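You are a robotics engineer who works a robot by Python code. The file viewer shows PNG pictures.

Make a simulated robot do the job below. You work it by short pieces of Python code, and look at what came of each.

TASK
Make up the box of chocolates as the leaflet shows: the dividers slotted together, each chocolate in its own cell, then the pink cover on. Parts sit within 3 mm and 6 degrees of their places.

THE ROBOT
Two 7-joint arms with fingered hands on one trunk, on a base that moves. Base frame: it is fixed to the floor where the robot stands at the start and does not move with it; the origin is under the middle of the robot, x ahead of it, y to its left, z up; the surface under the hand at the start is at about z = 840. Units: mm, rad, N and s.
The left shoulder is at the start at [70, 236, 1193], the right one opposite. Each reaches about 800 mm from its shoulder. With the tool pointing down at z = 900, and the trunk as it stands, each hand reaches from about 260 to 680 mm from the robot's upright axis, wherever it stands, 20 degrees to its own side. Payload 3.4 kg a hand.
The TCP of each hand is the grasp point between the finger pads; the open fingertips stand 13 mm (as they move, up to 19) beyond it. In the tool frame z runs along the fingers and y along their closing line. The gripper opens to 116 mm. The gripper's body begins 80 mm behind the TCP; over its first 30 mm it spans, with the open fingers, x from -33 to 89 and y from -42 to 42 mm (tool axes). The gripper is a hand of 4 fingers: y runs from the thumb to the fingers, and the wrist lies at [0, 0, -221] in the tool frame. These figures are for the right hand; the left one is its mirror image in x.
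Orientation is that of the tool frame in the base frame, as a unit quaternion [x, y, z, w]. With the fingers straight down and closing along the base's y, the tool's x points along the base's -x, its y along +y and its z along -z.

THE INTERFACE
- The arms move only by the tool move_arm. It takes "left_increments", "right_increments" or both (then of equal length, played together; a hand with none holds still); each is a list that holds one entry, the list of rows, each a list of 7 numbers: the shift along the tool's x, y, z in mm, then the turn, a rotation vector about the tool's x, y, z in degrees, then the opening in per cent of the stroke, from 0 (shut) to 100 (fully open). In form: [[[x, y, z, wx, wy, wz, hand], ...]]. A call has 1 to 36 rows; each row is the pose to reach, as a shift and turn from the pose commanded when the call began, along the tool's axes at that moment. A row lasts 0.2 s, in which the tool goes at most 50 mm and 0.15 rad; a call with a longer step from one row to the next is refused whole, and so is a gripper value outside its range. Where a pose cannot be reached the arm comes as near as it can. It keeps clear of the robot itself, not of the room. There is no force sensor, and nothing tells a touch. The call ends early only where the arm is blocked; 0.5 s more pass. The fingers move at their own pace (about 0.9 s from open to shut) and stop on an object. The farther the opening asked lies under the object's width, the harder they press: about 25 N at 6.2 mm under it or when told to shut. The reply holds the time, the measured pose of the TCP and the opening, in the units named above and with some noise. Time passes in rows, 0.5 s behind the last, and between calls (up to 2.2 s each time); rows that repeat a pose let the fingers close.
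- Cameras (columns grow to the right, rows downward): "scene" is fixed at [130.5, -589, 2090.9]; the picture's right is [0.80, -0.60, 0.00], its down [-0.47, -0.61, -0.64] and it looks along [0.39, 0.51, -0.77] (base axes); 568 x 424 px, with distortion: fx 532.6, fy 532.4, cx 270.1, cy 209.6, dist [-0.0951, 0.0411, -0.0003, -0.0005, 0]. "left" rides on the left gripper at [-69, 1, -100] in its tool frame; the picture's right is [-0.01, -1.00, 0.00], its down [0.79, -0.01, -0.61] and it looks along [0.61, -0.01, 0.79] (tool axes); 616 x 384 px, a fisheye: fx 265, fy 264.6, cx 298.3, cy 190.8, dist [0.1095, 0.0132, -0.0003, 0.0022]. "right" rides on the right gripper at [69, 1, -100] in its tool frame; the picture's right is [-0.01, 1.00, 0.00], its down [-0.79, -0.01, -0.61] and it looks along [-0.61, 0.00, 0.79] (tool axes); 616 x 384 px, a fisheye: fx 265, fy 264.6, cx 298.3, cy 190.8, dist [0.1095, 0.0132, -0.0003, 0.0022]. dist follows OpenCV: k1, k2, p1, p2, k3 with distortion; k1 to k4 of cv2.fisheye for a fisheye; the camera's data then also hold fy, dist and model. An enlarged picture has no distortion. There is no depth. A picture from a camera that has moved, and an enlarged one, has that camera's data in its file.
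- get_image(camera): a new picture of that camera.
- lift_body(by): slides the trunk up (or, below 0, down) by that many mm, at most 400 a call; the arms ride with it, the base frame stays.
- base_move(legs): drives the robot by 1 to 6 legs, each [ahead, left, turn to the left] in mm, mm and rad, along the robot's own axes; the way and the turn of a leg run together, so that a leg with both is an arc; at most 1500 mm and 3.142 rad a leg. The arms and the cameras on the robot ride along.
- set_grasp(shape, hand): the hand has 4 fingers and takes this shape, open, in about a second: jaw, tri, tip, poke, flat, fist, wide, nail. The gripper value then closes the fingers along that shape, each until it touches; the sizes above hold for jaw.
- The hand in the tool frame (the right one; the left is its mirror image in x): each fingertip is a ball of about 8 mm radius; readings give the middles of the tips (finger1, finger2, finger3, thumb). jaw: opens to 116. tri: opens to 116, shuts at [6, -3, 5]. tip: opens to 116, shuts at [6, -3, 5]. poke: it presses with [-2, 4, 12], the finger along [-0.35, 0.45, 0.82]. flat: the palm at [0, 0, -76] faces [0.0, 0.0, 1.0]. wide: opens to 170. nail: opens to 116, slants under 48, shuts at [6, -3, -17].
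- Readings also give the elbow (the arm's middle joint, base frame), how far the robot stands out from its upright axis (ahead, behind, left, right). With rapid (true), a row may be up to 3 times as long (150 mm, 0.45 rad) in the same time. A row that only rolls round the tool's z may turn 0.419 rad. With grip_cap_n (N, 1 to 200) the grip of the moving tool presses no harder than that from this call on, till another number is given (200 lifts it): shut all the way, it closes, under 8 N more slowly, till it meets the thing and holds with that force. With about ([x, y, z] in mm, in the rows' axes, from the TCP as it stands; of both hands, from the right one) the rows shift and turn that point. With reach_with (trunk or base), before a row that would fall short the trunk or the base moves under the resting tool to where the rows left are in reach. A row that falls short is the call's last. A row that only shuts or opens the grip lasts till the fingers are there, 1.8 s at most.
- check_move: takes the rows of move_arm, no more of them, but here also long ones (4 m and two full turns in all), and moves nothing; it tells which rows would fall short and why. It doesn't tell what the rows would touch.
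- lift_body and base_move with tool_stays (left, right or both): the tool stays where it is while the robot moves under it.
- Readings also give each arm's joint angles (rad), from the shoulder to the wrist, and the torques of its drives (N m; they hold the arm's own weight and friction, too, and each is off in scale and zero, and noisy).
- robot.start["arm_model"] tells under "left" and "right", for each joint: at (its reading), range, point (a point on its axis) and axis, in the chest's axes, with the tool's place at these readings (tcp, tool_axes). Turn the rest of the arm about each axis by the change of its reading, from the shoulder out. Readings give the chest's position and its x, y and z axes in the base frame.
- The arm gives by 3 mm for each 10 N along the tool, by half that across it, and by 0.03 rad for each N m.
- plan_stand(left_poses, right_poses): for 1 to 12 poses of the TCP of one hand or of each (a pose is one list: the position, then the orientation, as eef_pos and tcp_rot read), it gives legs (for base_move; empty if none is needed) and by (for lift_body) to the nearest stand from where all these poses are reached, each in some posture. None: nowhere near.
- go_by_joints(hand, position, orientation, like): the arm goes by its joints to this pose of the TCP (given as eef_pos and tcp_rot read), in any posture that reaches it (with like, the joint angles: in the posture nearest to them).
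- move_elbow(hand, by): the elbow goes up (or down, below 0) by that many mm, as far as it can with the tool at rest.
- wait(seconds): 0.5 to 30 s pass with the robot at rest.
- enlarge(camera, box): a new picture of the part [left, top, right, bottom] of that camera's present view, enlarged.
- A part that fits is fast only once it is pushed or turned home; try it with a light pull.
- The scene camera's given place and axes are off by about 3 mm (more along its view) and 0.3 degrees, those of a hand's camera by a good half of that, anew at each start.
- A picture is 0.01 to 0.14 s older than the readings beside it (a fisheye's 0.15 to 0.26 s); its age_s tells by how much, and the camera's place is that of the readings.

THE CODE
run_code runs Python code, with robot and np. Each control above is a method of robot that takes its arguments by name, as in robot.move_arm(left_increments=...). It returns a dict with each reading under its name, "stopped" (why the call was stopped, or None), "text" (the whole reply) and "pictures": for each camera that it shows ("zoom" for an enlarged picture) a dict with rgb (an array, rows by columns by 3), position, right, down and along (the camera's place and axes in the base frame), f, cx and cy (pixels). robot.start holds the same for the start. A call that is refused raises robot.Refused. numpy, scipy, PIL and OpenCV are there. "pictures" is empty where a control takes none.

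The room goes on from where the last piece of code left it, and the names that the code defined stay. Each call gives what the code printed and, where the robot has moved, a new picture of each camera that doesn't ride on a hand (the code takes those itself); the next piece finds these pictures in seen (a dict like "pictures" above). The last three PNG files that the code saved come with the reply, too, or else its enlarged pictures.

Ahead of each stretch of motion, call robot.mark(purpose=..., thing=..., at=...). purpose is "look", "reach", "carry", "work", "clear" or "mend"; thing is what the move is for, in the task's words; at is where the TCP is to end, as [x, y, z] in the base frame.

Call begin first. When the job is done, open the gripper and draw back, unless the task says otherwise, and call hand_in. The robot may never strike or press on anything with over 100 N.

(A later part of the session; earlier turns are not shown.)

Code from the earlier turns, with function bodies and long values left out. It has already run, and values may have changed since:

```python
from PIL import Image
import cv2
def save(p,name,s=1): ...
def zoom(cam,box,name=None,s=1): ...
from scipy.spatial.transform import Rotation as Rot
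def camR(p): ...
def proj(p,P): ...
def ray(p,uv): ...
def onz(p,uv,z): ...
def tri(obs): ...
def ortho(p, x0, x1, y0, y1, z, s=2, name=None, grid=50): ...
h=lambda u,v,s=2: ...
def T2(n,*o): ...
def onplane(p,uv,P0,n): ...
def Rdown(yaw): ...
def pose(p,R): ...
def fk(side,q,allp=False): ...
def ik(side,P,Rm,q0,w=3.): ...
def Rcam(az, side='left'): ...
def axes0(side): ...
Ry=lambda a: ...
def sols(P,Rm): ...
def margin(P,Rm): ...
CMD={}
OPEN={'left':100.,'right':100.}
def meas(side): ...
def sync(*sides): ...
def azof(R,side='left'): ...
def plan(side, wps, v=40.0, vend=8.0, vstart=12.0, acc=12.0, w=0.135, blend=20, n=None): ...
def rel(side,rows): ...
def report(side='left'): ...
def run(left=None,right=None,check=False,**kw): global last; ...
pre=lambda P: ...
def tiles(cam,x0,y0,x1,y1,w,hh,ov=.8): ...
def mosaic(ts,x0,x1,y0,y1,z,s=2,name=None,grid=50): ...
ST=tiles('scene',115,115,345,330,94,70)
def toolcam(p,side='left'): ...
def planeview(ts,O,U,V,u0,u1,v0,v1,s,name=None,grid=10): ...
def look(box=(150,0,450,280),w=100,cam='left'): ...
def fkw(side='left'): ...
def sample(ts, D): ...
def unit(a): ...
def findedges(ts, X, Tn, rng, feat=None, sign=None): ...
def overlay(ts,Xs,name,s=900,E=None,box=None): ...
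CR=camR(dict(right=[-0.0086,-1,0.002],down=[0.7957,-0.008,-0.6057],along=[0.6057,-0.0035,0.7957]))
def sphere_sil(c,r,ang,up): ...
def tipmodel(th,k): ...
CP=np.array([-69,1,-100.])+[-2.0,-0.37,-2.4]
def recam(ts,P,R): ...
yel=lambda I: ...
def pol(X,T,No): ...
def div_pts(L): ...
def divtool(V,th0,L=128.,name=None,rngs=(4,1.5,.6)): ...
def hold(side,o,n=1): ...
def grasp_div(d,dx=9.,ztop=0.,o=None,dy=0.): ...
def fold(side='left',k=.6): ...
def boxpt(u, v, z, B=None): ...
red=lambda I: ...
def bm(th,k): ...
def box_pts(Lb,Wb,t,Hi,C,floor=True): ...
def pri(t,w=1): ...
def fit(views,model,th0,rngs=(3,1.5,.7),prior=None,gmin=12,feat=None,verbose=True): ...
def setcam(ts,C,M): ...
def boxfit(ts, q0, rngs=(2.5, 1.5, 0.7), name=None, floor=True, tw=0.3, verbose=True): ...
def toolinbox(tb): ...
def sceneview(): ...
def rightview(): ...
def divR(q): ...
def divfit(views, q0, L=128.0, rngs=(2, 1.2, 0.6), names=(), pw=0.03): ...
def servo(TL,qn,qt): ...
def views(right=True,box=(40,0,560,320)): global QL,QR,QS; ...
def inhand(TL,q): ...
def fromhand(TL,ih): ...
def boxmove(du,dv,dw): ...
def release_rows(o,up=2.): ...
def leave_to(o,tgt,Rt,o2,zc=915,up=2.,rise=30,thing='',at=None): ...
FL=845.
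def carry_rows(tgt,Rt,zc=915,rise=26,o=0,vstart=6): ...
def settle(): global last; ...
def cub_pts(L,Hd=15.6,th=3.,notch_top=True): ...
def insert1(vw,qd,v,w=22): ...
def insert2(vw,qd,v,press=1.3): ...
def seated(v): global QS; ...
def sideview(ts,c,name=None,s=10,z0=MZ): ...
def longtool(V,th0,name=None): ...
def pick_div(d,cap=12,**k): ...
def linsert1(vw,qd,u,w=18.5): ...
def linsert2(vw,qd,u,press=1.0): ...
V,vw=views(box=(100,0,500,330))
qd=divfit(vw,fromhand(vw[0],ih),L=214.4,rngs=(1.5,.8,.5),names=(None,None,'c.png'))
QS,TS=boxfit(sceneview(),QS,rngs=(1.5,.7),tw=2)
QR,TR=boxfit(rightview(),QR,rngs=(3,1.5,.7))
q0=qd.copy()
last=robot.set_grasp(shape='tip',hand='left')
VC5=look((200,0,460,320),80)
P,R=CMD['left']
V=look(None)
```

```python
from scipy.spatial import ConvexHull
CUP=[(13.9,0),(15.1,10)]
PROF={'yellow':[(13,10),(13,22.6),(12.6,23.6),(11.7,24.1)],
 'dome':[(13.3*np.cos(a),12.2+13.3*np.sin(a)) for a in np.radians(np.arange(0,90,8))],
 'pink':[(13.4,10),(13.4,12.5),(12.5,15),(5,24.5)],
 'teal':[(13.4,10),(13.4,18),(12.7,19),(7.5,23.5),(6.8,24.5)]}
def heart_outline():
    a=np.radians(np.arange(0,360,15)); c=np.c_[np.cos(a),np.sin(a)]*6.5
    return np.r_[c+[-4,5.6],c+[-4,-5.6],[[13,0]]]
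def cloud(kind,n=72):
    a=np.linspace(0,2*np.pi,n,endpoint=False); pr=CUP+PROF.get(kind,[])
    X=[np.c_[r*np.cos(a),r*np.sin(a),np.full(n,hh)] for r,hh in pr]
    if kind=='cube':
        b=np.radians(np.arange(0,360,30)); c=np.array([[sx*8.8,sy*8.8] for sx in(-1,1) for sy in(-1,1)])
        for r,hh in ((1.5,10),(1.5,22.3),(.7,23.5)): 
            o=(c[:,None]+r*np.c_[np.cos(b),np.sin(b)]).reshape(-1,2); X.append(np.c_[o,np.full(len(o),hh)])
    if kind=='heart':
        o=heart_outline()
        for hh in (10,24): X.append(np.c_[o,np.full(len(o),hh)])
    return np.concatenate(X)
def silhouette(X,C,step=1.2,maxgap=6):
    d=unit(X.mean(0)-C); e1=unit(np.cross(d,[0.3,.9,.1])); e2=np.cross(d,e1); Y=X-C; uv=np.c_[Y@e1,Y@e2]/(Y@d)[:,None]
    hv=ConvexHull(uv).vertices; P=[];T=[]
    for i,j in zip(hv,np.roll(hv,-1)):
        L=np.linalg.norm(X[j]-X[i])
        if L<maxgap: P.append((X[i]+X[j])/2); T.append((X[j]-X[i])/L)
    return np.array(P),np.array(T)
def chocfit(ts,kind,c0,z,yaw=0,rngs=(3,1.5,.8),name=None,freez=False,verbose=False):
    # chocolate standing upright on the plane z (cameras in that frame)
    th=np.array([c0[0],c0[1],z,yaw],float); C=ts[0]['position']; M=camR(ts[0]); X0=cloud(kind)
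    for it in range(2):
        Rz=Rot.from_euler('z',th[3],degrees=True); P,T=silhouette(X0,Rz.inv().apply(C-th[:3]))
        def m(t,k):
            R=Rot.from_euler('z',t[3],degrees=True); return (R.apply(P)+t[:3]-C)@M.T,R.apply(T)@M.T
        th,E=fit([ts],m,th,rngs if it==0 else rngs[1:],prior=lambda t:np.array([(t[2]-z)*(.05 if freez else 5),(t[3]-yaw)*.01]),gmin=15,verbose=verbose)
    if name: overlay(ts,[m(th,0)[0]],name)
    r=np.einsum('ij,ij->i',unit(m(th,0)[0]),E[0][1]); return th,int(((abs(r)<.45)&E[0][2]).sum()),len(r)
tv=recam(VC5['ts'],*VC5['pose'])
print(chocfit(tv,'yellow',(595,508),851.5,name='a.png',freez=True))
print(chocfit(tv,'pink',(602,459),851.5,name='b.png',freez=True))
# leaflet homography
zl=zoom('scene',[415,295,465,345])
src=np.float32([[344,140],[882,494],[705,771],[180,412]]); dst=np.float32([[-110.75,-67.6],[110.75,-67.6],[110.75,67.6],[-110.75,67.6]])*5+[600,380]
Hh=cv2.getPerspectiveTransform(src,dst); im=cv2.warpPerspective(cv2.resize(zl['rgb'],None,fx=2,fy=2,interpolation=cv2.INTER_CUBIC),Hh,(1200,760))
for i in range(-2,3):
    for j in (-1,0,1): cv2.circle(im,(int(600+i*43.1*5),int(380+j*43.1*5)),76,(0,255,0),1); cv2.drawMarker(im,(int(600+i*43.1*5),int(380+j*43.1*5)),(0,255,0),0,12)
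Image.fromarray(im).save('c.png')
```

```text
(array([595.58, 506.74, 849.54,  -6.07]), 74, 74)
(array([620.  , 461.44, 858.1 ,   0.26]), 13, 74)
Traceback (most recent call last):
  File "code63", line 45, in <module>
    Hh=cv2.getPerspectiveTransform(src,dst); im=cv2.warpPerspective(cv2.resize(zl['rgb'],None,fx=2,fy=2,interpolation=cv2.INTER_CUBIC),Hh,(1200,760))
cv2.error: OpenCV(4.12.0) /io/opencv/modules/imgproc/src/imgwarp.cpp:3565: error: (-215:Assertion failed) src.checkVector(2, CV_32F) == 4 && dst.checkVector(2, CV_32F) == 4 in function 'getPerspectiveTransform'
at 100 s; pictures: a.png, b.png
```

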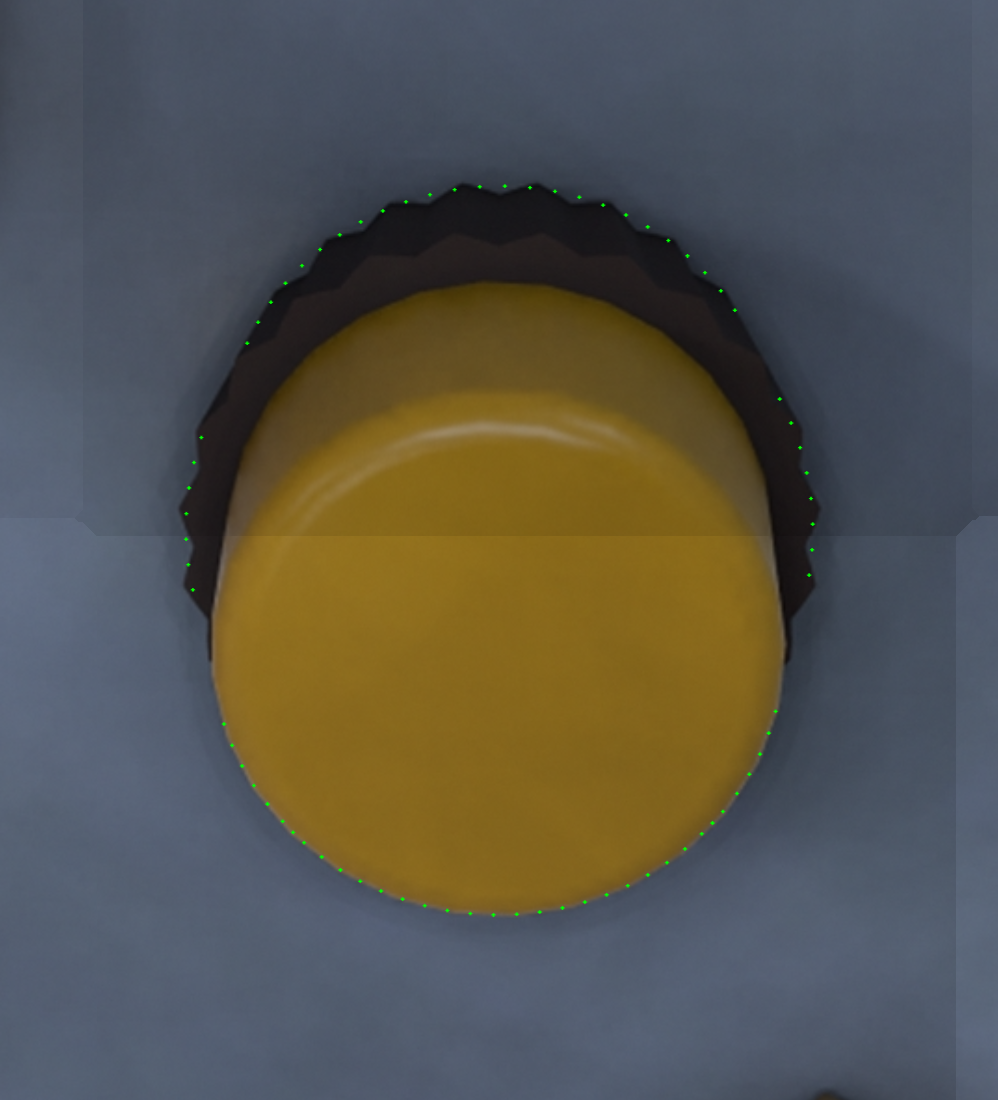

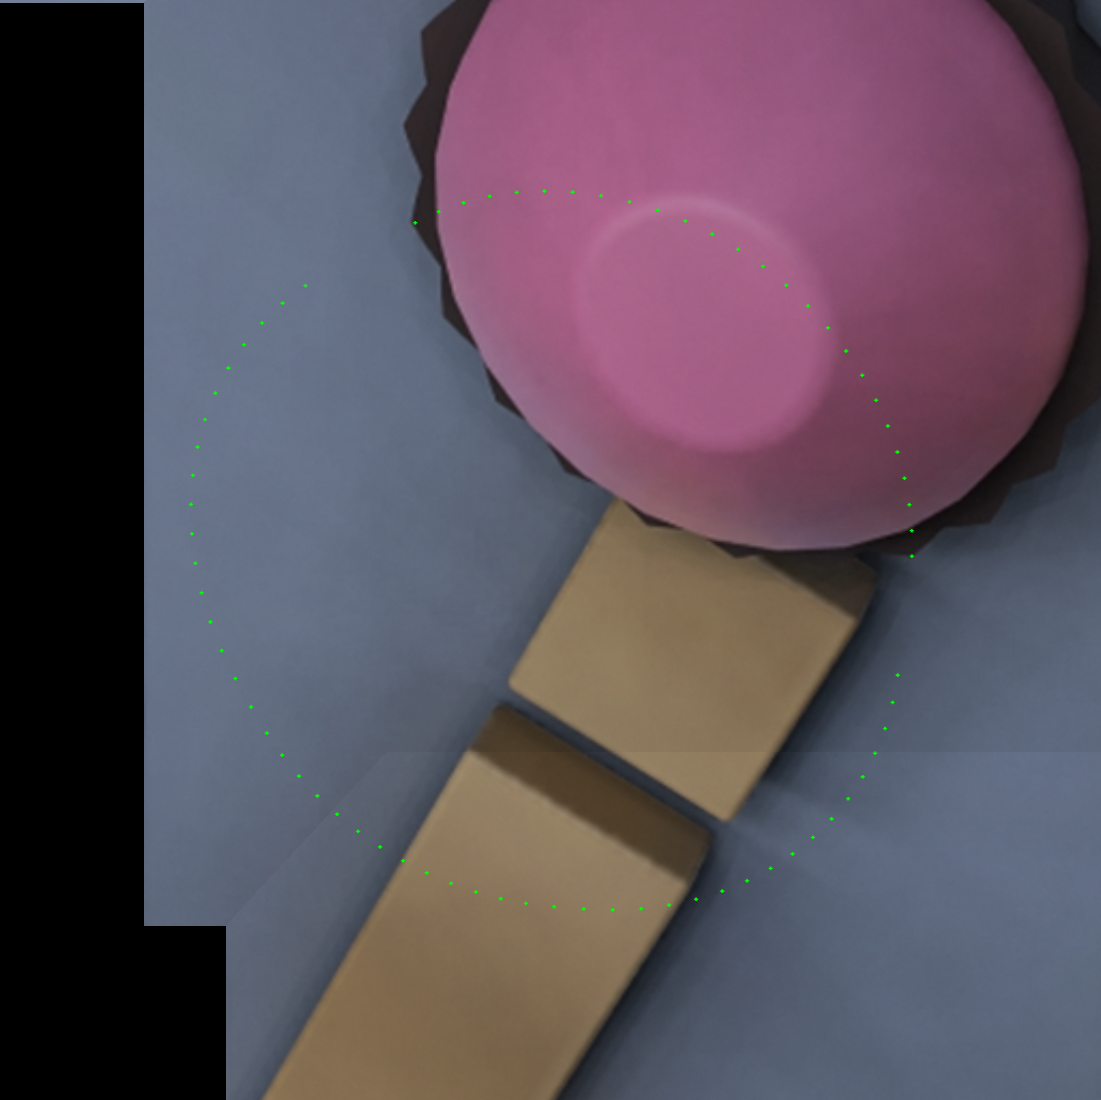

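```python
Hh=cv2.getPerspectiveTransform(src,dst.astype(np.float32)); im=cv2.warpPerspective(cv2.resize(zl['rgb'],None,fx=2,fy=2,interpolation=cv2.INTER_CUBIC),Hh,(1200,760))
for i in range(-2,3):
    for j in (-1,0,1): cv2.circle(im,(int(600+i*43.1*5),int(380+j*43.1*5)),76,(0,255,0),1); cv2.drawMarker(im,(int(600+i*43.1*5),int(380+j*43.1*5)),(0,255,0),0,12)
Image.fromarray(im).save('c.png')
# top centres read off the scene mosaic at z=872 (x,y), kind
raw={'pu_far':(784,604,'cube',33),'b_far':(723,606,'dome',0),'p2':(644,610,'pink',0),'b_left':(543,559,'dome',0),'y1':(589,506,'yellow',0),'p1':(597,456,'pink',0),'y2':(490,497,'yellow',0),'h':(544,424,'heart',135),'pu_near':(481,380,'cube',-3),'t_near':(498,324,'teal',0),'b_r1':(510,203,'dome',0),'b_r2':(557,194,'dome',0),'w1':(779,526,'dome',0),'w2':(810,439,'dome',0),'t_far':(835,372,'teal',0)}
CS={}; Cs_=ST[0]['position']; Xs=[]
for k,(x,y,kind,yaw) in raw.items():
    hh=846+(13 if kind=='dome' else 24); c=Cs_[:2]+(np.array([x,y])-Cs_[:2])*(Cs_[2]-hh)/(Cs_[2]-872)
    if kind=='dome': c=c-unit(c-Cs_[:2])*2
    th,ni,n=chocfit(ST,kind,c,846,yaw,rngs=(5,3,1.5,.8)); CS[k]=(th,kind); print(k,c,th,ni,n)
    R=Rot.from_euler('z',th[3],degrees=True); P,T=silhouette(cloud(kind),R.inv().apply(Cs_-th[:3])); Xs.append((R.apply(P[::2])+th[:3]-Cs_)@camR(ST[0]).T)
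X=np.concatenate(Xs); x=X[:,0]/X[:,2]; y=X[:,1]/X[:,2]
overlay(ST,Xs,'a.png',box=(x.min()-.005,x.max()+.005,y.min()-.005,y.max()+.005))
```

```text
pu_far [785.07 605.96] [788.07 611.29 846.    23.63] 46 46
b_far [728.43 616.95] [729.07 619.17 846.     0.22] 78 78
p2 [644.84 611.97] [645.51 613.3  846.    12.92] 73 74
b_left [546.72 569.36] [546.63 570.5  846.     0.23] 78 78
y1 [589.75 507.8 ] [590.79 507.96 846.    -1.18] 74 74
p1 [597.77 457.71] [598.55 460.8  846.     7.29] 72 74
y2 [490.59 498.78] [491.34 499.1  846.     3.81] 74 74
h [544.68 425.66] [545.22 425.43 846.   153.49] 46 49
pu_near [481.58 381.59] [482.65 383.94 846.    -7.26] 50 50
t_near [498.6 325.5] [499.29 326.97 846.     1.  ] 74 74
b_r1 [513.18 209.64] [514.51 211.51 846.    -0.21] 76 76
b_r2 [560.59 200.59] [562.06 202.48 846.     0.4 ] 75 76
w1 [784.91 536.16] [784.63 537.21 846.     0.46] 77 78
w2 [816.14 448.3 ] [815.83 448.95 846.     0.09] 78 78
t_far [836.16 373.58] [835.37 374.93 846.     6.91] 74 74
at 100 s; pictures: c.png, a.png
```

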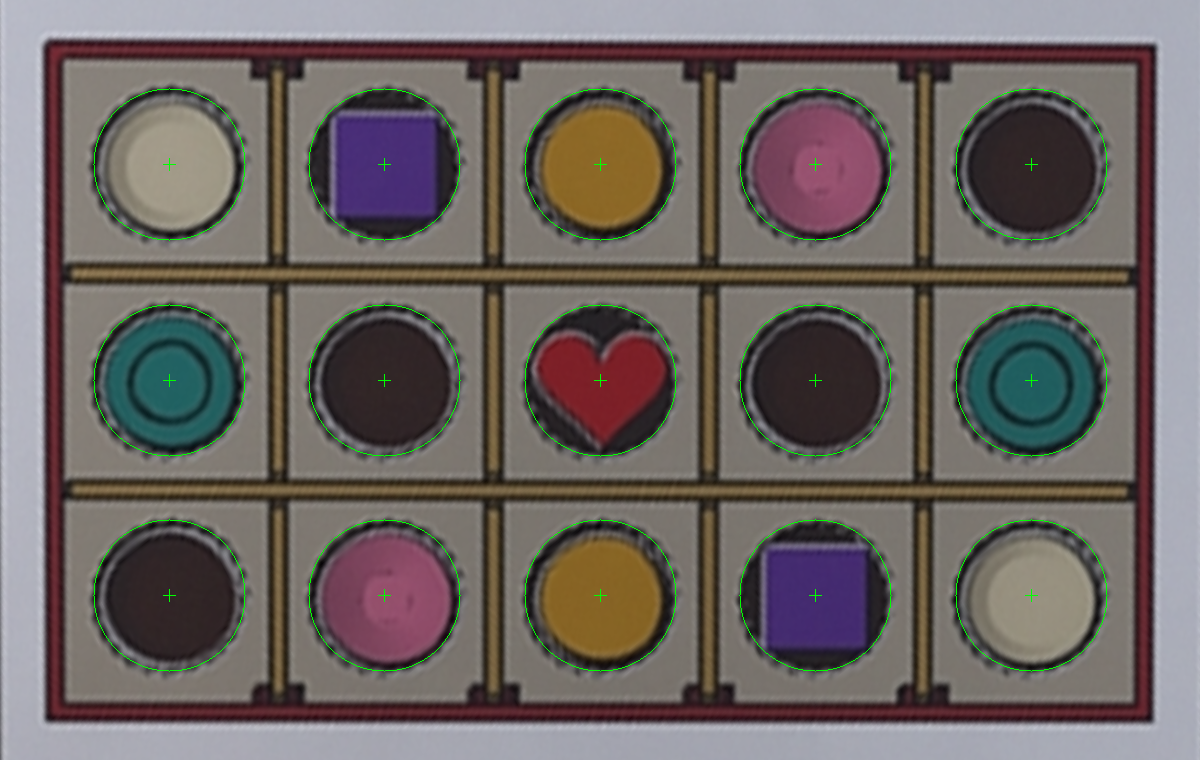

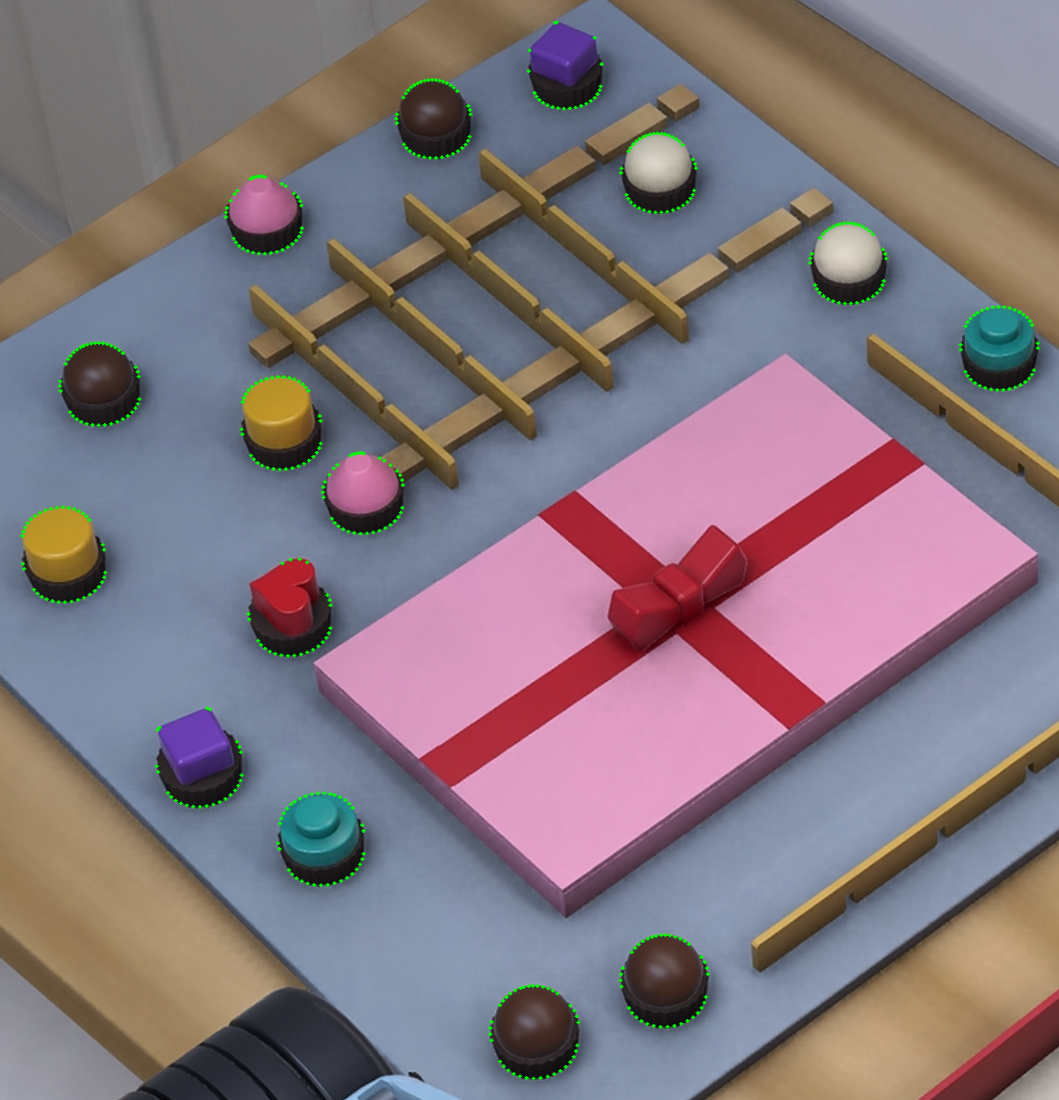

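```python
def heart_outline():
    a=np.radians(np.arange(0,360,15)); c=np.c_[np.cos(a),np.sin(a)]*7.1
    return np.r_[c+[-2.4,6],c+[-2.4,-6],[[13.6,0]]]
def finger(yt):
    b=np.array([27,-79.]); t=np.array([yt,4.7]); d=np.linalg.norm(t-b); a=np.arccos((45**2+d*d-54**2)/(2*45*d))+np.arctan2(t[0]-b[0],t[1]-b[1])
    k=b+45*np.array([np.sin(a),np.cos(a)]); u=unit(k-t)
    pts=[(t+u*s,r) for s,r in ((0,8),(3,8.3),(6,8.6),(9,8.8),(13,9),(18,9),(24,9.5),(32,9.8),(42,10),(54,11))]+[(t-u*6.5+np.array([u[1]*-1,u[0]])*3,3.)]
    return np.array([[p[0],p[1],r] for p,r in pts])
def handspheres(yt):
    f=finger(yt); return np.concatenate([np.c_[np.full(len(f),sx*19.),sy*f[:,0],f[:,1],f[:,2]] for sx in(-1,1) for sy in(-1,1)])
def Rg(az,tau): return Rcam(az)*Rot.from_euler('y',tau,degrees=True)
def pinch(tau): return np.array([-19. if tau>0 else 19.,0,4.7])
def sd_box(P,c,hf):
    q=np.abs(P-c)-hf; return np.linalg.norm(np.maximum(q,0),axis=1)+np.minimum(q.max(1),0)
def sd_cyl(P,c,r,h0,h1):
    q=np.c_[np.linalg.norm(P[:,:2]-c[:2],axis=1)-r,np.abs(P[:,2]-(h0+h1)/2)-(h1-h0)/2]; return np.linalg.norm(np.maximum(q,0),axis=1)+np.minimum(q.max(1),0)
def sd_choc(P,c,kind,z=0):
    d=sd_cyl(P,c,15.4,z,z+10)
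    if kind=='dome': return np.minimum(d,np.linalg.norm(P-[c[0],c[1],z+12.2],axis=1)-13.4)
    if kind=='pink': return np.minimum(d,np.linalg.norm(P-[c[0],c[1],z+12],axis=1)-13.6)
    if kind=='teal': return np.minimum(d,np.minimum(sd_cyl(P,c,13.5,z,z+19),sd_cyl(P,c,7.5,z,z+24.5)))
    return np.minimum(d,sd_cyl(P,c,13.2 if kind!='cube' else 12.5,z,z+24.3))
BXS=[((s*66.2,0,14.15),(1.45,110.75,14.15)) for s in(-1,1)]+[((0,s*109.3,14.15),(67.6,1.45,14.15)) for s in(-1,1)]
BXS+=[((0,v,7.7),(64.2,1.5,7.7)) for v in(-64.65,-21.55,21.55,64.65)]+[((u,0,7.7),(1.5,107.2,7.7)) for u in(-21.55,21.55)]
BXS+=[((s*62.6,v,9.7),(2.2,4.8,9.7)) for s in(-1,1) for v in(-64.65,-21.55,21.55,64.65)]
HC={'yellow':20,'cube':19,'heart':19.5,'dome':16.5,'pink':16,'teal':17.}
HW={'yellow':13,'cube':10.3,'heart':13.1,'dome':12.9,'pink':13,'teal':13.4}
def clr_box(cell,kind,az,tau,drop,off,placed,extra=2.5):
    R=Rg(az,tau); lean=np.sign(tau)*np.array([np.cos(np.radians(az)),np.sin(np.radians(az)),0])
    G=np.array([cell[0],cell[1],HC[kind]+drop])+lean*off; out=[]
    for yt in (HW[kind]+7,HW[kind]+8+extra):
        H=handspheres(yt); P=R.apply(H[:,:3]-pinch(tau))+G
        out+=[(sd_box(P,np.array(c),np.array(hf))-H[:,3]).min() for c,hf in BXS]+[(sd_choc(P,np.array(c),k)-H[:,3]).min() for c,k in placed]
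    return min(out)
p_=43.1
ORDER=[((p_,0),'yellow'),((p_,p_),'cube'),((p_,-p_),'pink'),((p_,2*p_),'dome'),((p_,-2*p_),'dome'),
 ((0,0),'heart'),((0,p_),'dome'),((0,-p_),'dome'),((0,2*p_),'teal'),((0,-2*p_),'teal'),
 ((-p_,-p_),'cube'),((-p_,0),'yellow'),((-p_,p_),'pink'),((-p_,2*p_),'dome'),((-p_,-2*p_),'dome')]
def best(i,azs,taus,offs,need=.7,top=4):
    cell,kind=ORDER[i]; res=[]
    for az in azs:
        for tau in taus:
            for off in offs:
                for drop in np.arange(0,16,1.):
                    c=clr_box(cell,kind,az,tau,drop,off,ORDER[:i])
                    if c>=need: res.append((float(drop),round(float(-c),1),az,tau,off)); break
    res.sort(); return res[:top]
for i,(cell,kind) in enumerate(ORDER):
    azs=[180] if kind in('cube','heart') else range(120,245,15)
    corner=abs(cell[0])>1 and abs(cell[1])>60
    print(i,cell,kind,best(i,azs,(25,-25,35,-35) if corner else (25,-25),(0,3) if corner else (0,)))
```

```text
0 (43.1, 0) yellow [(6.0, -1.2, 165, -25, 0), (6.0, -1.2, 165, 25, 0), (6.0, -1.2, 180, -25, 0), (6.0, -1.2, 180, 25, 0)]
1 (43.1, 43.1) cube [(9.0, -1.3, 180, -25, 0), (9.0, -1.3, 180, 25, 0)]
2 (43.1, -43.1) pink [(12.0, -1.0, 150, 25, 0), (12.0, -1.0, 210, 25, 0), (12.0, -0.9, 165, -25, 0), (12.0, -0.9, 195, 25, 0)]
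3 (43.1, 86.2) dome []
4 (43.1, -86.2) dome []
5 (0, 0) heart [(7.0, -1.7, 180, -25, 0), (7.0, -1.7, 180, 25, 0)]
6 (0, 43.1) dome [(9.0, -1.2, 135, -25, 0), (9.0, -1.2, 135, 25, 0), (9.0, -1.2, 225, -25, 0), (9.0, -1.2, 225, 25, 0)]
7 (0, -43.1) dome [(9.0, -1.2, 135, -25, 0), (9.0, -1.2, 135, 25, 0), (9.0, -1.2, 225, -25, 0), (9.0, -1.2, 225, 25, 0)]
8 (0, 86.2) teal [(9.0, -1.2, 120, -25, 0), (9.0, -1.2, 240, 25, 0), (14.0, -1.1, 120, 25, 0), (14.0, -1.1, 240, -25, 0)]
9 (0, -86.2) teal [(9.0, -1.2, 120, 25, 0), (9.0, -1.2, 240, -25, 0), (14.0, -1.1, 120, -25, 0), (14.0, -1.1, 240, 25, 0)]
10 (-43.1, -43.1) cube [(7.0, -1.2, 180, -25, 0), (7.0, -1.2, 180, 25, 0)]
11 (-43.1, 0) yellow [(6.0, -0.7, 165, 25, 0), (6.0, -0.7, 195, -25, 0), (8.0, -1.0, 150, -25, 0), (8.0, -1.0, 210, -25, 0)]
12 (-43.1, 43.1) pink [(12.0, -1.0, 150, -25, 0), (12.0, -1.0, 210, -25, 0), (12.0, -0.9, 165, 25, 0), (12.0, -0.9, 195, -25, 0)]
13 (-43.1, 86.2) dome []
14 (-43.1, -86.2) dome []
at 100 s; pictures: none, as the robot has not moved
```

```python
def finger(yt):
    b=np.array([27,-79.]); t=np.array([yt,4.7]); d=np.linalg.norm(t-b); a=np.arccos((45**2+d*d-54**2)/(2*45*d))+np.arctan2(t[0]-b[0],t[1]-b[1])
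    k=b+45*np.array([np.sin(a),np.cos(a)]); u=unit(k-t); dors=np.array([-u[1],u[0]])
    pts=[(t+u*s,r) for s,r in ((0,8),(3,8.2),(6,8.4),(9,8.6),(13,8.8),(18,8.8),(24,9.5),(32,9.8),(42,10),(54,11))]+[(t-u*5+dors*5.5,2.)]
    return np.array([[p[0],p[1],r] for p,r in pts])
print(finger(21)[[0,-2,-1]])
MZ=851.3
CL={k:np.r_[v[0][:2]+[4,-1.3],v[0][3]] for k,v in CS.items()}; KIND={k:v[1] for k,v in CS.items()}; CL['y1'][:2]=[595,506.4]
LEFT=set(CL)
def clr_tray(k,az,tau,off=0,extra=5):
    kind=KIND[k]; R=Rg(az,tau); lean=np.sign(tau)*np.array([np.cos(np.radians(az)),np.sin(np.radians(az)),0])
    G=np.array([*CL[k][:2],MZ+HC[kind]])+lean*off; H=handspheres(HW[kind]+8+extra); P=R.apply(H[:,:3]-pinch(tau))+G
    o=[(sd_choc(P,CL[j],KIND[j],MZ)-H[:,3]).min() for j in LEFT if j!=k]
    Pc=Rot.from_euler('z',-6.2,degrees=True).apply(P-[661,334,MZ+7]); o.append((sd_box(Pc,0,np.array([114,71,7.5]))-H[:,3]).min())
    return min(o)
def chestframe():
    A=np.array(last['chest axes']).T; U,_,Vt=np.linalg.svd(A); return np.array(last['chest position']),U@Vt
def jm(P,R,dl=0):
    c,A=chestframe(); m,q,d=margin(A.T@(np.array(P)-c-[0,0,dl]),A.T@R.as_matrix()); return round(float(m),2),(None if q is None else round(float(q[6]),2)),int(d)
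def tcp_for(G,az,tau): R=Rg(az,tau); return np.array(G,float)-R.apply(pinch(tau)),R
def scan_pick(k,tau,azs=range(150,331,15),dl=0,off=0):
    for az in azs:
        G=np.array([*CL[k][:2],MZ+HC[KIND[k]]]); print(k,az,tau,'clr %.1f'%clr_tray(k,az,tau,off),jm(*tcp_for(G,az,tau),dl),jm(*tcp_for(G+[0,0,45],az,tau),dl))
def best(i,azs,taus,offs,need=0,top=5,extra=2):
    cell,kind=ORDER[i]; res=[]
    for az in azs:
        for tau in taus:
            for off in offs:
                for drop in np.arange(0,16,1.):
                    c=clr_box(cell,kind,az,tau,drop,off,ORDER[:i],extra)
                    if c>=need: res.append((float(drop),round(float(-c),1),az,tau,off)); break
    res.sort(); return res[:top]
for i,(cell,kind) in enumerate(ORDER):
    azs=[180] if kind in('cube','heart') else range(120,245,15)
    corner=abs(cell[0])>1 and abs(cell[1])>60
    print(i,cell,kind,best(i,range(125,240,5) if corner else azs,(35,-35) if corner else (25,-25),(4,6) if corner else (0,)))
scan_pick('y1',25,range(195,286,15))
for az in (172,187,202): print(az,jm(*tcp_for(boxpt(43.1,0,FL+24),az,25)),jm(*tcp_for(boxpt(43.1,0,FL+60),az,25)))
```

```text
[[ 21.     4.7    8.  ]
 [ 50.43 -40.58  11.  ]
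 [ 22.89  11.89   2.  ]]
0 (43.1, 0) yellow [(4.0, -0.1, 165, -25, 0), (4.0, -0.1, 165, 25, 0), (4.0, -0.1, 180, -25, 0), (4.0, -0.1, 180, 25, 0), (4.0, -0.1, 195, -25, 0)]
1 (43.1, 43.1) cube [(7.0, -0.5, 180, -25, 0), (7.0, -0.5, 180, 25, 0)]
2 (43.1, -43.1) pink [(9.0, -0.1, 150, 25, 0), (9.0, -0.1, 165, -25, 0), (9.0, -0.1, 195, 25, 0), (9.0, -0.1, 210, 25, 0), (11.0, -0.1, 165, 25, 0)]
3 (43.1, 86.2) dome [(11.0, -0.5, 225, 35, 6), (11.0, -0.1, 225, 35, 4), (13.0, -0.1, 220, 35, 6), (13.0, -0.1, 230, 35, 6)]
4 (43.1, -86.2) dome [(11.0, -0.5, 135, 35, 6), (11.0, -0.1, 135, 35, 4), (13.0, -0.1, 130, 35, 6), (13.0, -0.1, 140, 35, 6)]
5 (0, 0) heart [(5.0, -0.6, 180, -25, 0), (5.0, -0.6, 180, 25, 0)]
6 (0, 43.1) dome [(8.0, -0.6, 120, -25, 0), (8.0, -0.6, 120, 25, 0), (8.0, -0.6, 135, -25, 0), (8.0, -0.6, 135, 25, 0), (8.0, -0.6, 150, -25, 0)]
7 (0, -43.1) dome [(8.0, -0.6, 120, -25, 0), (8.0, -0.6, 120, 25, 0), (8.0, -0.6, 135, -25, 0), (8.0, -0.6, 135, 25, 0), (8.0, -0.6, 150, -25, 0)]
8 (0, 86.2) teal [(7.0, -0.1, 120, -25, 0), (7.0, -0.1, 240, 25, 0), (12.0, -0.0, 120, 25, 0), (12.0, -0.0, 240, -25, 0)]
9 (0, -86.2) teal [(7.0, -0.1, 120, 25, 0), (7.0, -0.1, 240, -25, 0), (12.0, -0.0, 120, -25, 0), (12.0, -0.0, 240, 25, 0)]
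10 (-43.1, -43.1) cube [(5.0, -0.1, 180, -25, 0), (5.0, -0.1, 180, 25, 0)]
11 (-43.1, 0) yellow [(4.0, -0.1, 165, 25, 0), (4.0, -0.1, 195, -25, 0), (5.0, -0.1, 150, -25, 0), (5.0, -0.1, 210, -25, 0), (7.0, -0.7, 165, -25, 0)]
12 (-43.1, 43.1) pink [(9.0, -0.1, 150, -25, 0), (9.0, -0.1, 165, 25, 0), (9.0, -0.1, 195, -25, 0), (9.0, -0.1, 210, -25, 0), (11.0, -0.1, 165, -25, 0)]
13 (-43.1, 86.2) dome [(11.0, -0.5, 135, -35, 6), (11.0, -0.1, 135, -35, 4), (13.0, -0.1, 130, -35, 6), (13.0, -0.1, 140, -35, 6)]
14 (-43.1, -86.2) dome [(11.0, -0.5, 225, -35, 6), (11.0, -0.1, 225, -35, 4), (13.0, -0.1, 220, -35, 6), (13.0, -0.1, 230, -35, 6)]
y1 195 25 clr 0.4 (0.35, -2.6, 321) (0.25, -2.2, 297)
y1 210 25 clr 2.4 (0.29, -2.3, 314) (0.21, -2.29, 289)
y1 225 25 clr 7.6 (0.29, -0.74, 312) (0.2, -1.99, 286)
y1 240 25 clr 14.6 (0.32, -0.49, 315) (0.22, -1.68, 290)
y1 255 25 clr 21.9 (0.36, -0.34, 323) (0.26, -1.37, 299)
y1 270 25 clr 19.3 (0.29, 0.14, 336) (0.3, -1.09, 313)
y1 285 25 clr 23.2 (0.31, -0.74, 352) (0.33, -0.82, 329)
172 (0.56, -0.09, 417) (0.51, -0.1, 401)
187 (0.57, 0.47, 430) (0.53, 0.45, 415)
202 (0.62, 0.66, 447) (0.59, 0.65, 432)
at 100 s; pictures: none, as the robot has not moved
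```

```python
def opct(w): return w/116*100
def hover_pose(k,az,tau,off=0,hh=42):
    lean=np.sign(tau)*np.array([np.cos(np.radians(az)),np.sin(np.radians(az)),0])
    return tcp_for(np.array([*CL[k][:2],MZ+hh])+lean*off,az,tau)
def pose_est():
    P,R=meas('left'); return P,R
def tiles_at(X,rad=24,w=100):
    p=robot.get_image(camera='left')['pictures']['left']
    uv=proj(p,np.array(X)+np.array([[a,b,c] for a in(-rad,rad) for b in(-rad,rad) for c in (0,26)])*[.8,.8,1]); lo=np.maximum(uv.min(0),0); hi=np.minimum(uv.max(0),[616,384])
    c=(lo+hi)/2; s=np.maximum(hi-lo,w); lo=np.clip(c-s/2,0,np.array([616,384])-s)
    return dict(pose=meas('left'),p=p,ts=tiles('left',*map(float,np.r_[lo,lo+s]),w,w))
def see_choc(k,name='a.png'):
    P1=meas('left')[0]; settle(); P2,R=meas('left'); V=tiles_at([*CL[k][:2],MZ]); V['pose']=((P1+P2)/2,R)
    tv=recam(V['ts'],*V['pose']); th,ni,n=chocfit(tv,KIND[k],CL[k][:2],MZ,CL[k][2],rngs=(4,2,1,.7),name=name)
    thz=chocfit(tv,KIND[k],th[:2],MZ,th[3],rngs=(1.5,1,.7),freez=True)[0]
    print(k,'fit',th,ni,n,'free z',thz,'expected',CL[k]); V['c']=th; V['tv']=tv; return V
P,R=hover_pose('y1',235,25); run(plan('left',[(P,R,opct(36))],v=25,vend=5))
V=see_choc('y1'); save(V['p'],'b.png',2); print(last['left_fingertips'])
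```

```text
left t 101.6 P [603.8 518.5 904.7] dP [ 0.06 -0.38 -0.89] az 234.9 dR [0.02, 0.01, -0.08] open 37.4 q [-0.85, -0.05, 1.13, 2.26, 0.37, -1.49, -0.56] elb [247.0, 443.0, 1083.0] chz 1274.1
y1 fit [593.49 506.18 848.58  -4.77] 72 74 free z [593.48 506.18 848.6   -8.11] expected [595.   506.4   -1.18]
[[-19.0, 26.3, 5.5], [19.0, 25.7, 4.2], [18.5, -27.8, 4.3], [-17.9, -26.4, 3.6]]
at 102 s; pictures: scene, a.png, b.png
```

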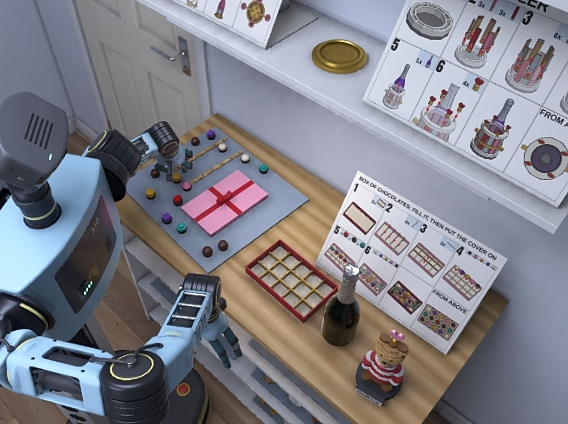

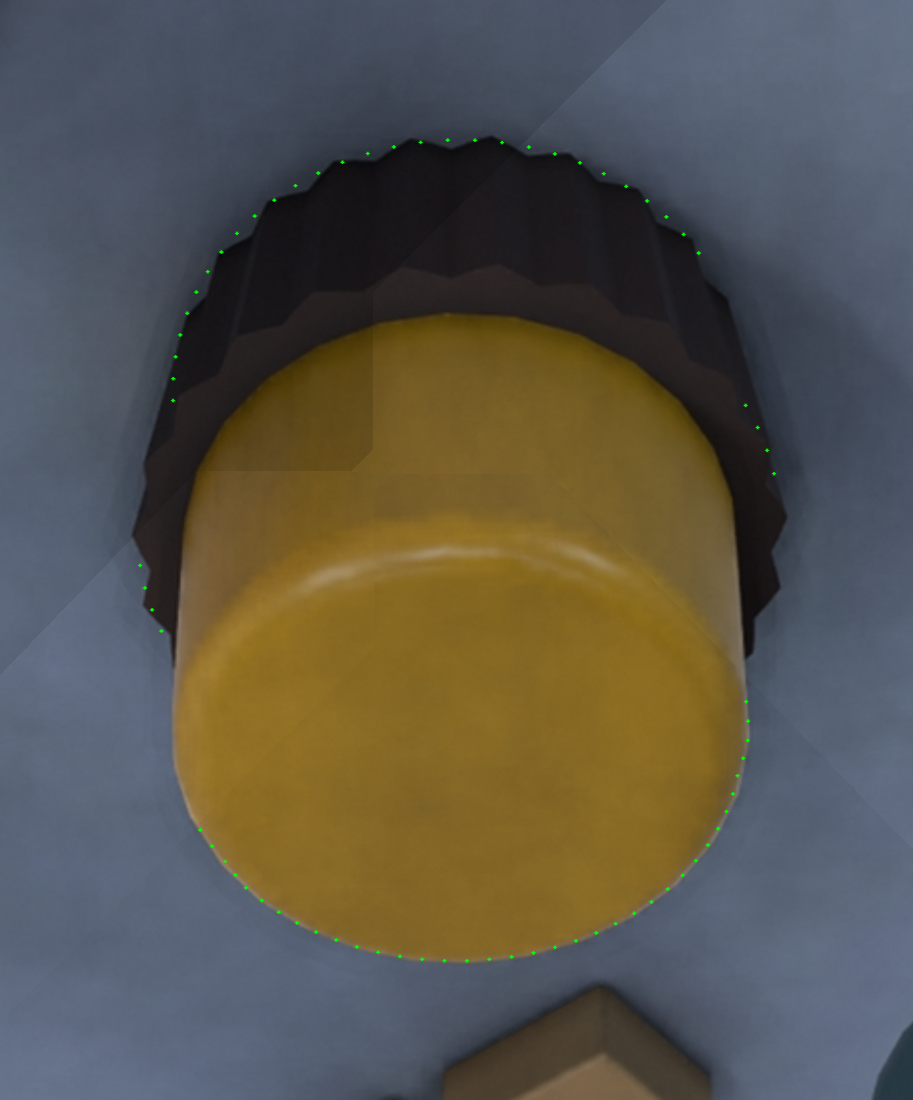

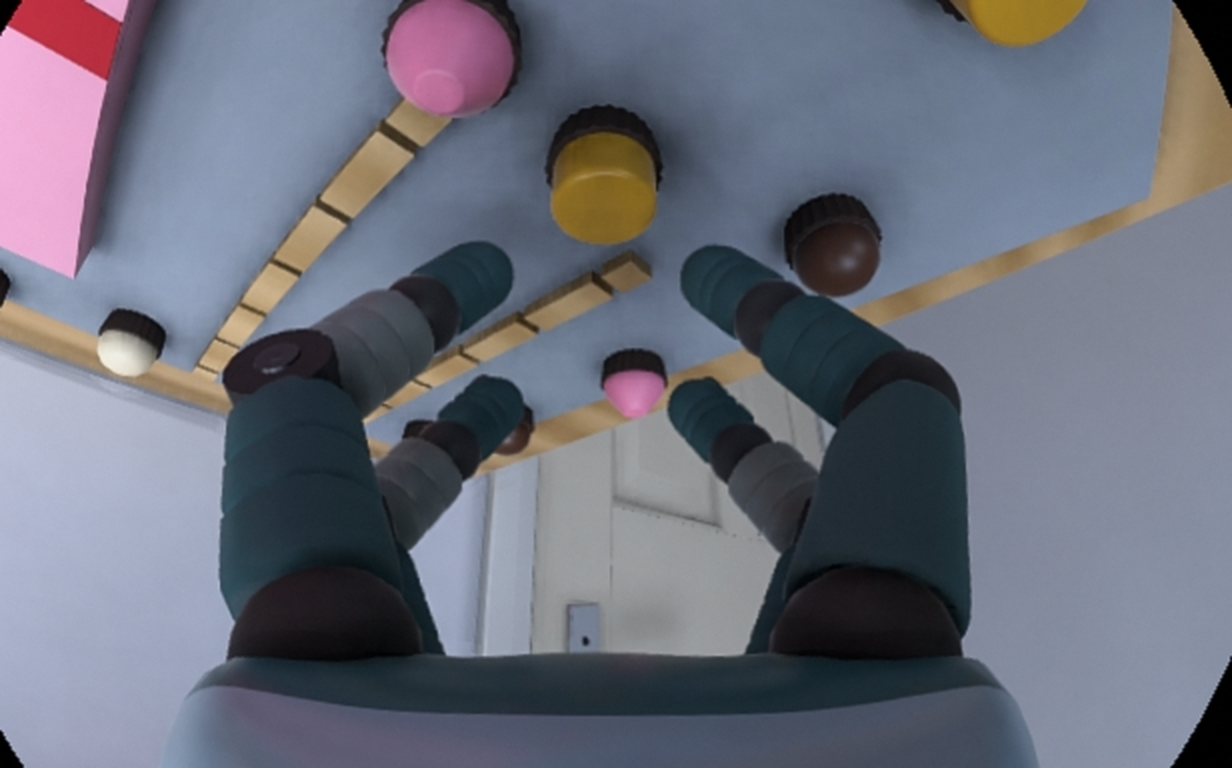

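```python
def chocfit(ts,kind,c0,z,yaw=0,rngs=(3,1.5,.8),name=None,freez=False,verbose=False):
    th=np.array([c0[0],c0[1],z,yaw],float); C=ts[0]['position']; M=camR(ts[0]); X0=cloud(kind)
    free=[0,1]+([2] if freez else [])+([3] if kind in('cube','heart') else [])
    for it in range(2):
        Rz=Rot.from_euler('z',th[3],degrees=True); P,T=silhouette(X0,Rz.inv().apply(C-th[:3]))
        def m(x,k):
            t=th.copy(); t[free]=x; R=Rot.from_euler('z',t[3],degrees=True); return (R.apply(P)+t[:3]-C)@M.T,R.apply(T)@M.T
        x0=th[free].copy(); x,E=fit([ts],m,x0,rngs if it==0 else rngs[1:],prior=lambda t:(t-x0)*.01,gmin=15,verbose=verbose); th[free]=x
    if name: overlay(ts,[m(x,0)[0]],name)
    r=np.einsum('ij,ij->i',unit(m(x,0)[0]),E[0][1]); return th,int(((abs(r)<.45)&E[0][2]).sum()),len(r)
tv=recam(tiles('left',170,0,460,230,100,100),*V['pose'])
ks=['y1','p1','b_left','p2']; A=np.array([chocfit(ST,KIND[k],CS[k][0][:2],846,rngs=(2,1,.8))[0][:2] for k in ks])
for z in (851.3,849.5,848):
    F=[chocfit(tv,KIND[k],CL[k][:2]+[-1.5,0],z,rngs=(4,2,1,.7)) for k in ks]; B=np.array([f[0][:2] for f in F])
    a=A-A.mean(0); b=B-B.mean(0); w=(np.conj(a@[1,1j])@(b@[1,1j]))/np.sum(a*a)
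    print(z,'scale %.4f rot %.2f'%(abs(w),np.degrees(np.angle(w))),(B-A).round(1).tolist(),[f[1:] for f in F])
print(tv[0]['position'])
```

```text
851.3 scale 0.9766 rot -0.24 [[1.5, -3.1], [0.8, -2.1], [3.1, -5.0], [0.8, -5.5]] [(44, 74), (46, 74), (72, 80), (46, 74)]
849.5 scale 0.9917 rot -0.23 [[2.2, -2.5], [2.1, -1.5], [3.0, -2.6], [2.4, -3.1]] [(65, 74), (56, 74), (80, 80), (74, 74)]
848 scale 1.0044 rot -0.26 [[3.0, -1.2], [3.0, -0.9], [3.1, -0.4], [3.9, -0.7]] [(74, 74), (57, 74), (61, 80), (74, 74)]
[542.05 430.09 967.41]
at 102 s; pictures: 961_zoom.png, 962_zoom.png, 963_zoom.png
```

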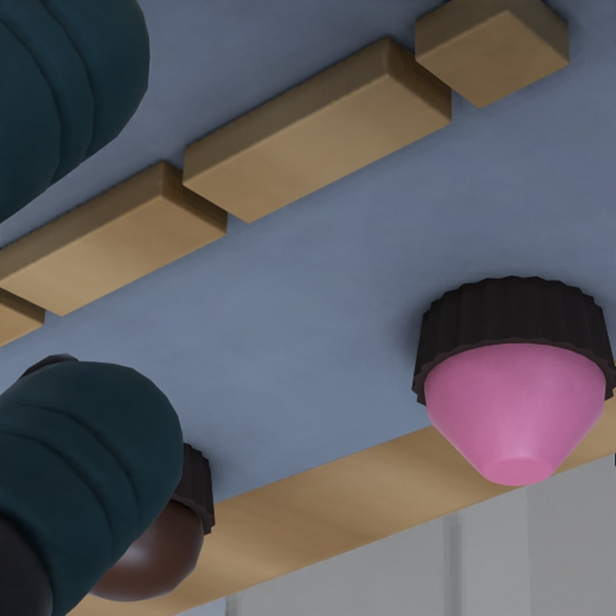

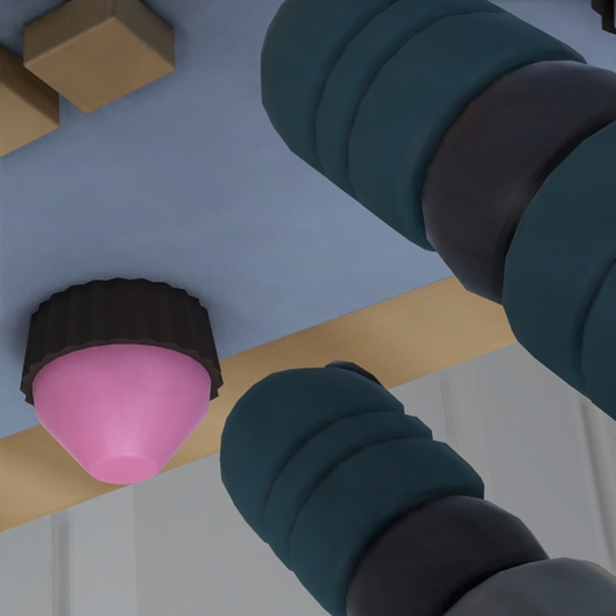

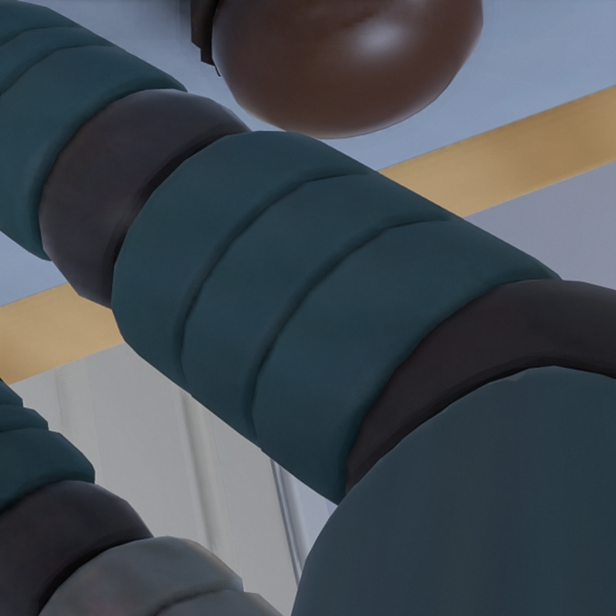

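```python
MZ=849.2
for k in CL: CL[k][:2]=CS[k][0][:2]+[3.2,-1.3]
def see_choc(k,name='a.png'):
    P1=meas('left')[0]; settle(); P2,R=meas('left'); V=tiles_at([*CL[k][:2],MZ]); V['pose']=((P1+P2)/2,R)
    tv=recam(V['ts'],*V['pose']); th,ni,n=chocfit(tv,KIND[k],CL[k][:2],MZ,CL[k][2],rngs=(4,2,1,.7))
    thz,ni,n=chocfit(tv,KIND[k],th[:2],MZ,th[3],rngs=(1.5,1,.7),freez=True,name=name)
    print(k,'fit',th,'free z',thz,ni,n,'expected',CL[k]); V['c']=thz; V['tv']=tv; return V
def w2cmd(V,Pw,Rw):
    Pm,Rm=V['pose']; Pc,Rc=CMD['left']; D=Rc*Rm.inv()
    return Pc+D.apply(Pw-Pm),D*Rw
HELD={}
def pick_choc(V,k,az,tau,off=0,hc=None,under=4,cap=5,c=None):
    kind=KIND[k]; hc=hc or HC[kind]; c=V['c'] if c is None else c
    lean=np.sign(tau)*np.array([np.cos(np.radians(az)),np.sin(np.radians(az)),0])
    Pw,Rw=tcp_for(c[:3]+[0,0,hc]+lean*off,az,tau); Pw=Pw-Rw.apply([0,0,0]); P,R=w2cmd(V,Pw,Rw)
    A=P.copy(); A[2]=min(CMD['left'][0][2]-3,P[2]+14); o=OPEN['left']
    rows=plan('left',[(A,R,o),(P,R,o)],v=12,vstart=7,vend=3,acc=5,blend=5)
    oc=opct(2*HW[kind]-under); run(rows+[(P,R,o),(P,R,oc)],grip_cap_n=cap); print(last['left_fingertips'])
    HELD.update(k=k,kind=kind,p=Rw.inv().apply(c[:3]-Pw),R=Rw.inv()*Rot.from_euler('z',c[3],degrees=True),hc=hc,tau=tau,off=off,o=oc)
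def heldfit(name='a.png',rngs=(2.5,1.2,.7)):
    # chocolate's pose in the tool frame from the hand camera
    P,R=meas('left'); V=tiles_at(P+R.apply(HELD['p']),w=110); ts=recam(V['ts'],np.zeros(3),Rot.identity()); X0=cloud(HELD['kind'])
    p0,R0=HELD['p'],HELD['R']; piv=np.array([0,0,HELD['hc']])
    Ps,Ts=silhouette(X0,R0.inv().apply(CP-p0),maxgap=4)
    def pose(x): Rr=Rot.from_rotvec(np.radians([0,x[3],0]))*R0; return p0+R0.apply(piv)+x[:3]-Rr.apply(piv),Rr
    def m(x,k): p,Rr=pose(x); return (Rr.apply(Ps)+p-CP)@CR.T,Rr.apply(Ts)@CR.T
    x,E=fit([ts],m,np.zeros(4),rngs,prior=lambda t:t*np.array([.05,.05,.05,.03]),gmin=15)
    overlay(ts,[m(x,0)[0]],name); print('in-hand shift (tool xyz, pitch deg)',x,'world',R.apply(x[:3])); return pose(x),V
V['c']=np.array([593.48,506.18,848.6,0])
pick_choc(V,'y1',235,25); settle(); print(last['left_fingertips'],last['left_opening'])
ph,Vh=heldfit(); save(Vh['p'],'b.png',2)
```

```text
left t 104.4 P [601.1 518.6 882. ] dP [-1.13 -0.44  0.32] az 234.8 dR [0.17, -0.11, -0.48] open 24.0 q [-0.84, -0.07, 1.08, 2.21, 0.32, -1.42, -0.56] elb [243.0, 436.0, 1080.0] chz 1274.1
[[-18.3, 18.1, 4.0], [19.2, 14.2, 3.3], [18.8, -15.0, 3.0], [-18.7, -20.2, 3.7]]
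[[-18.3, 18.1, 4.0], [18.3, 14.3, 4.5], [19.2, -15.2, 3.9], [-18.7, -20.2, 3.7]] 22.6
n 78 inl 70 med 0.056
in-hand shift (tool xyz, pitch deg) [-0.22 -0.8  -1.36  4.46] world [-1.1  -0.17  1.14]
at 105 s; pictures: scene, a.png, b.png
```

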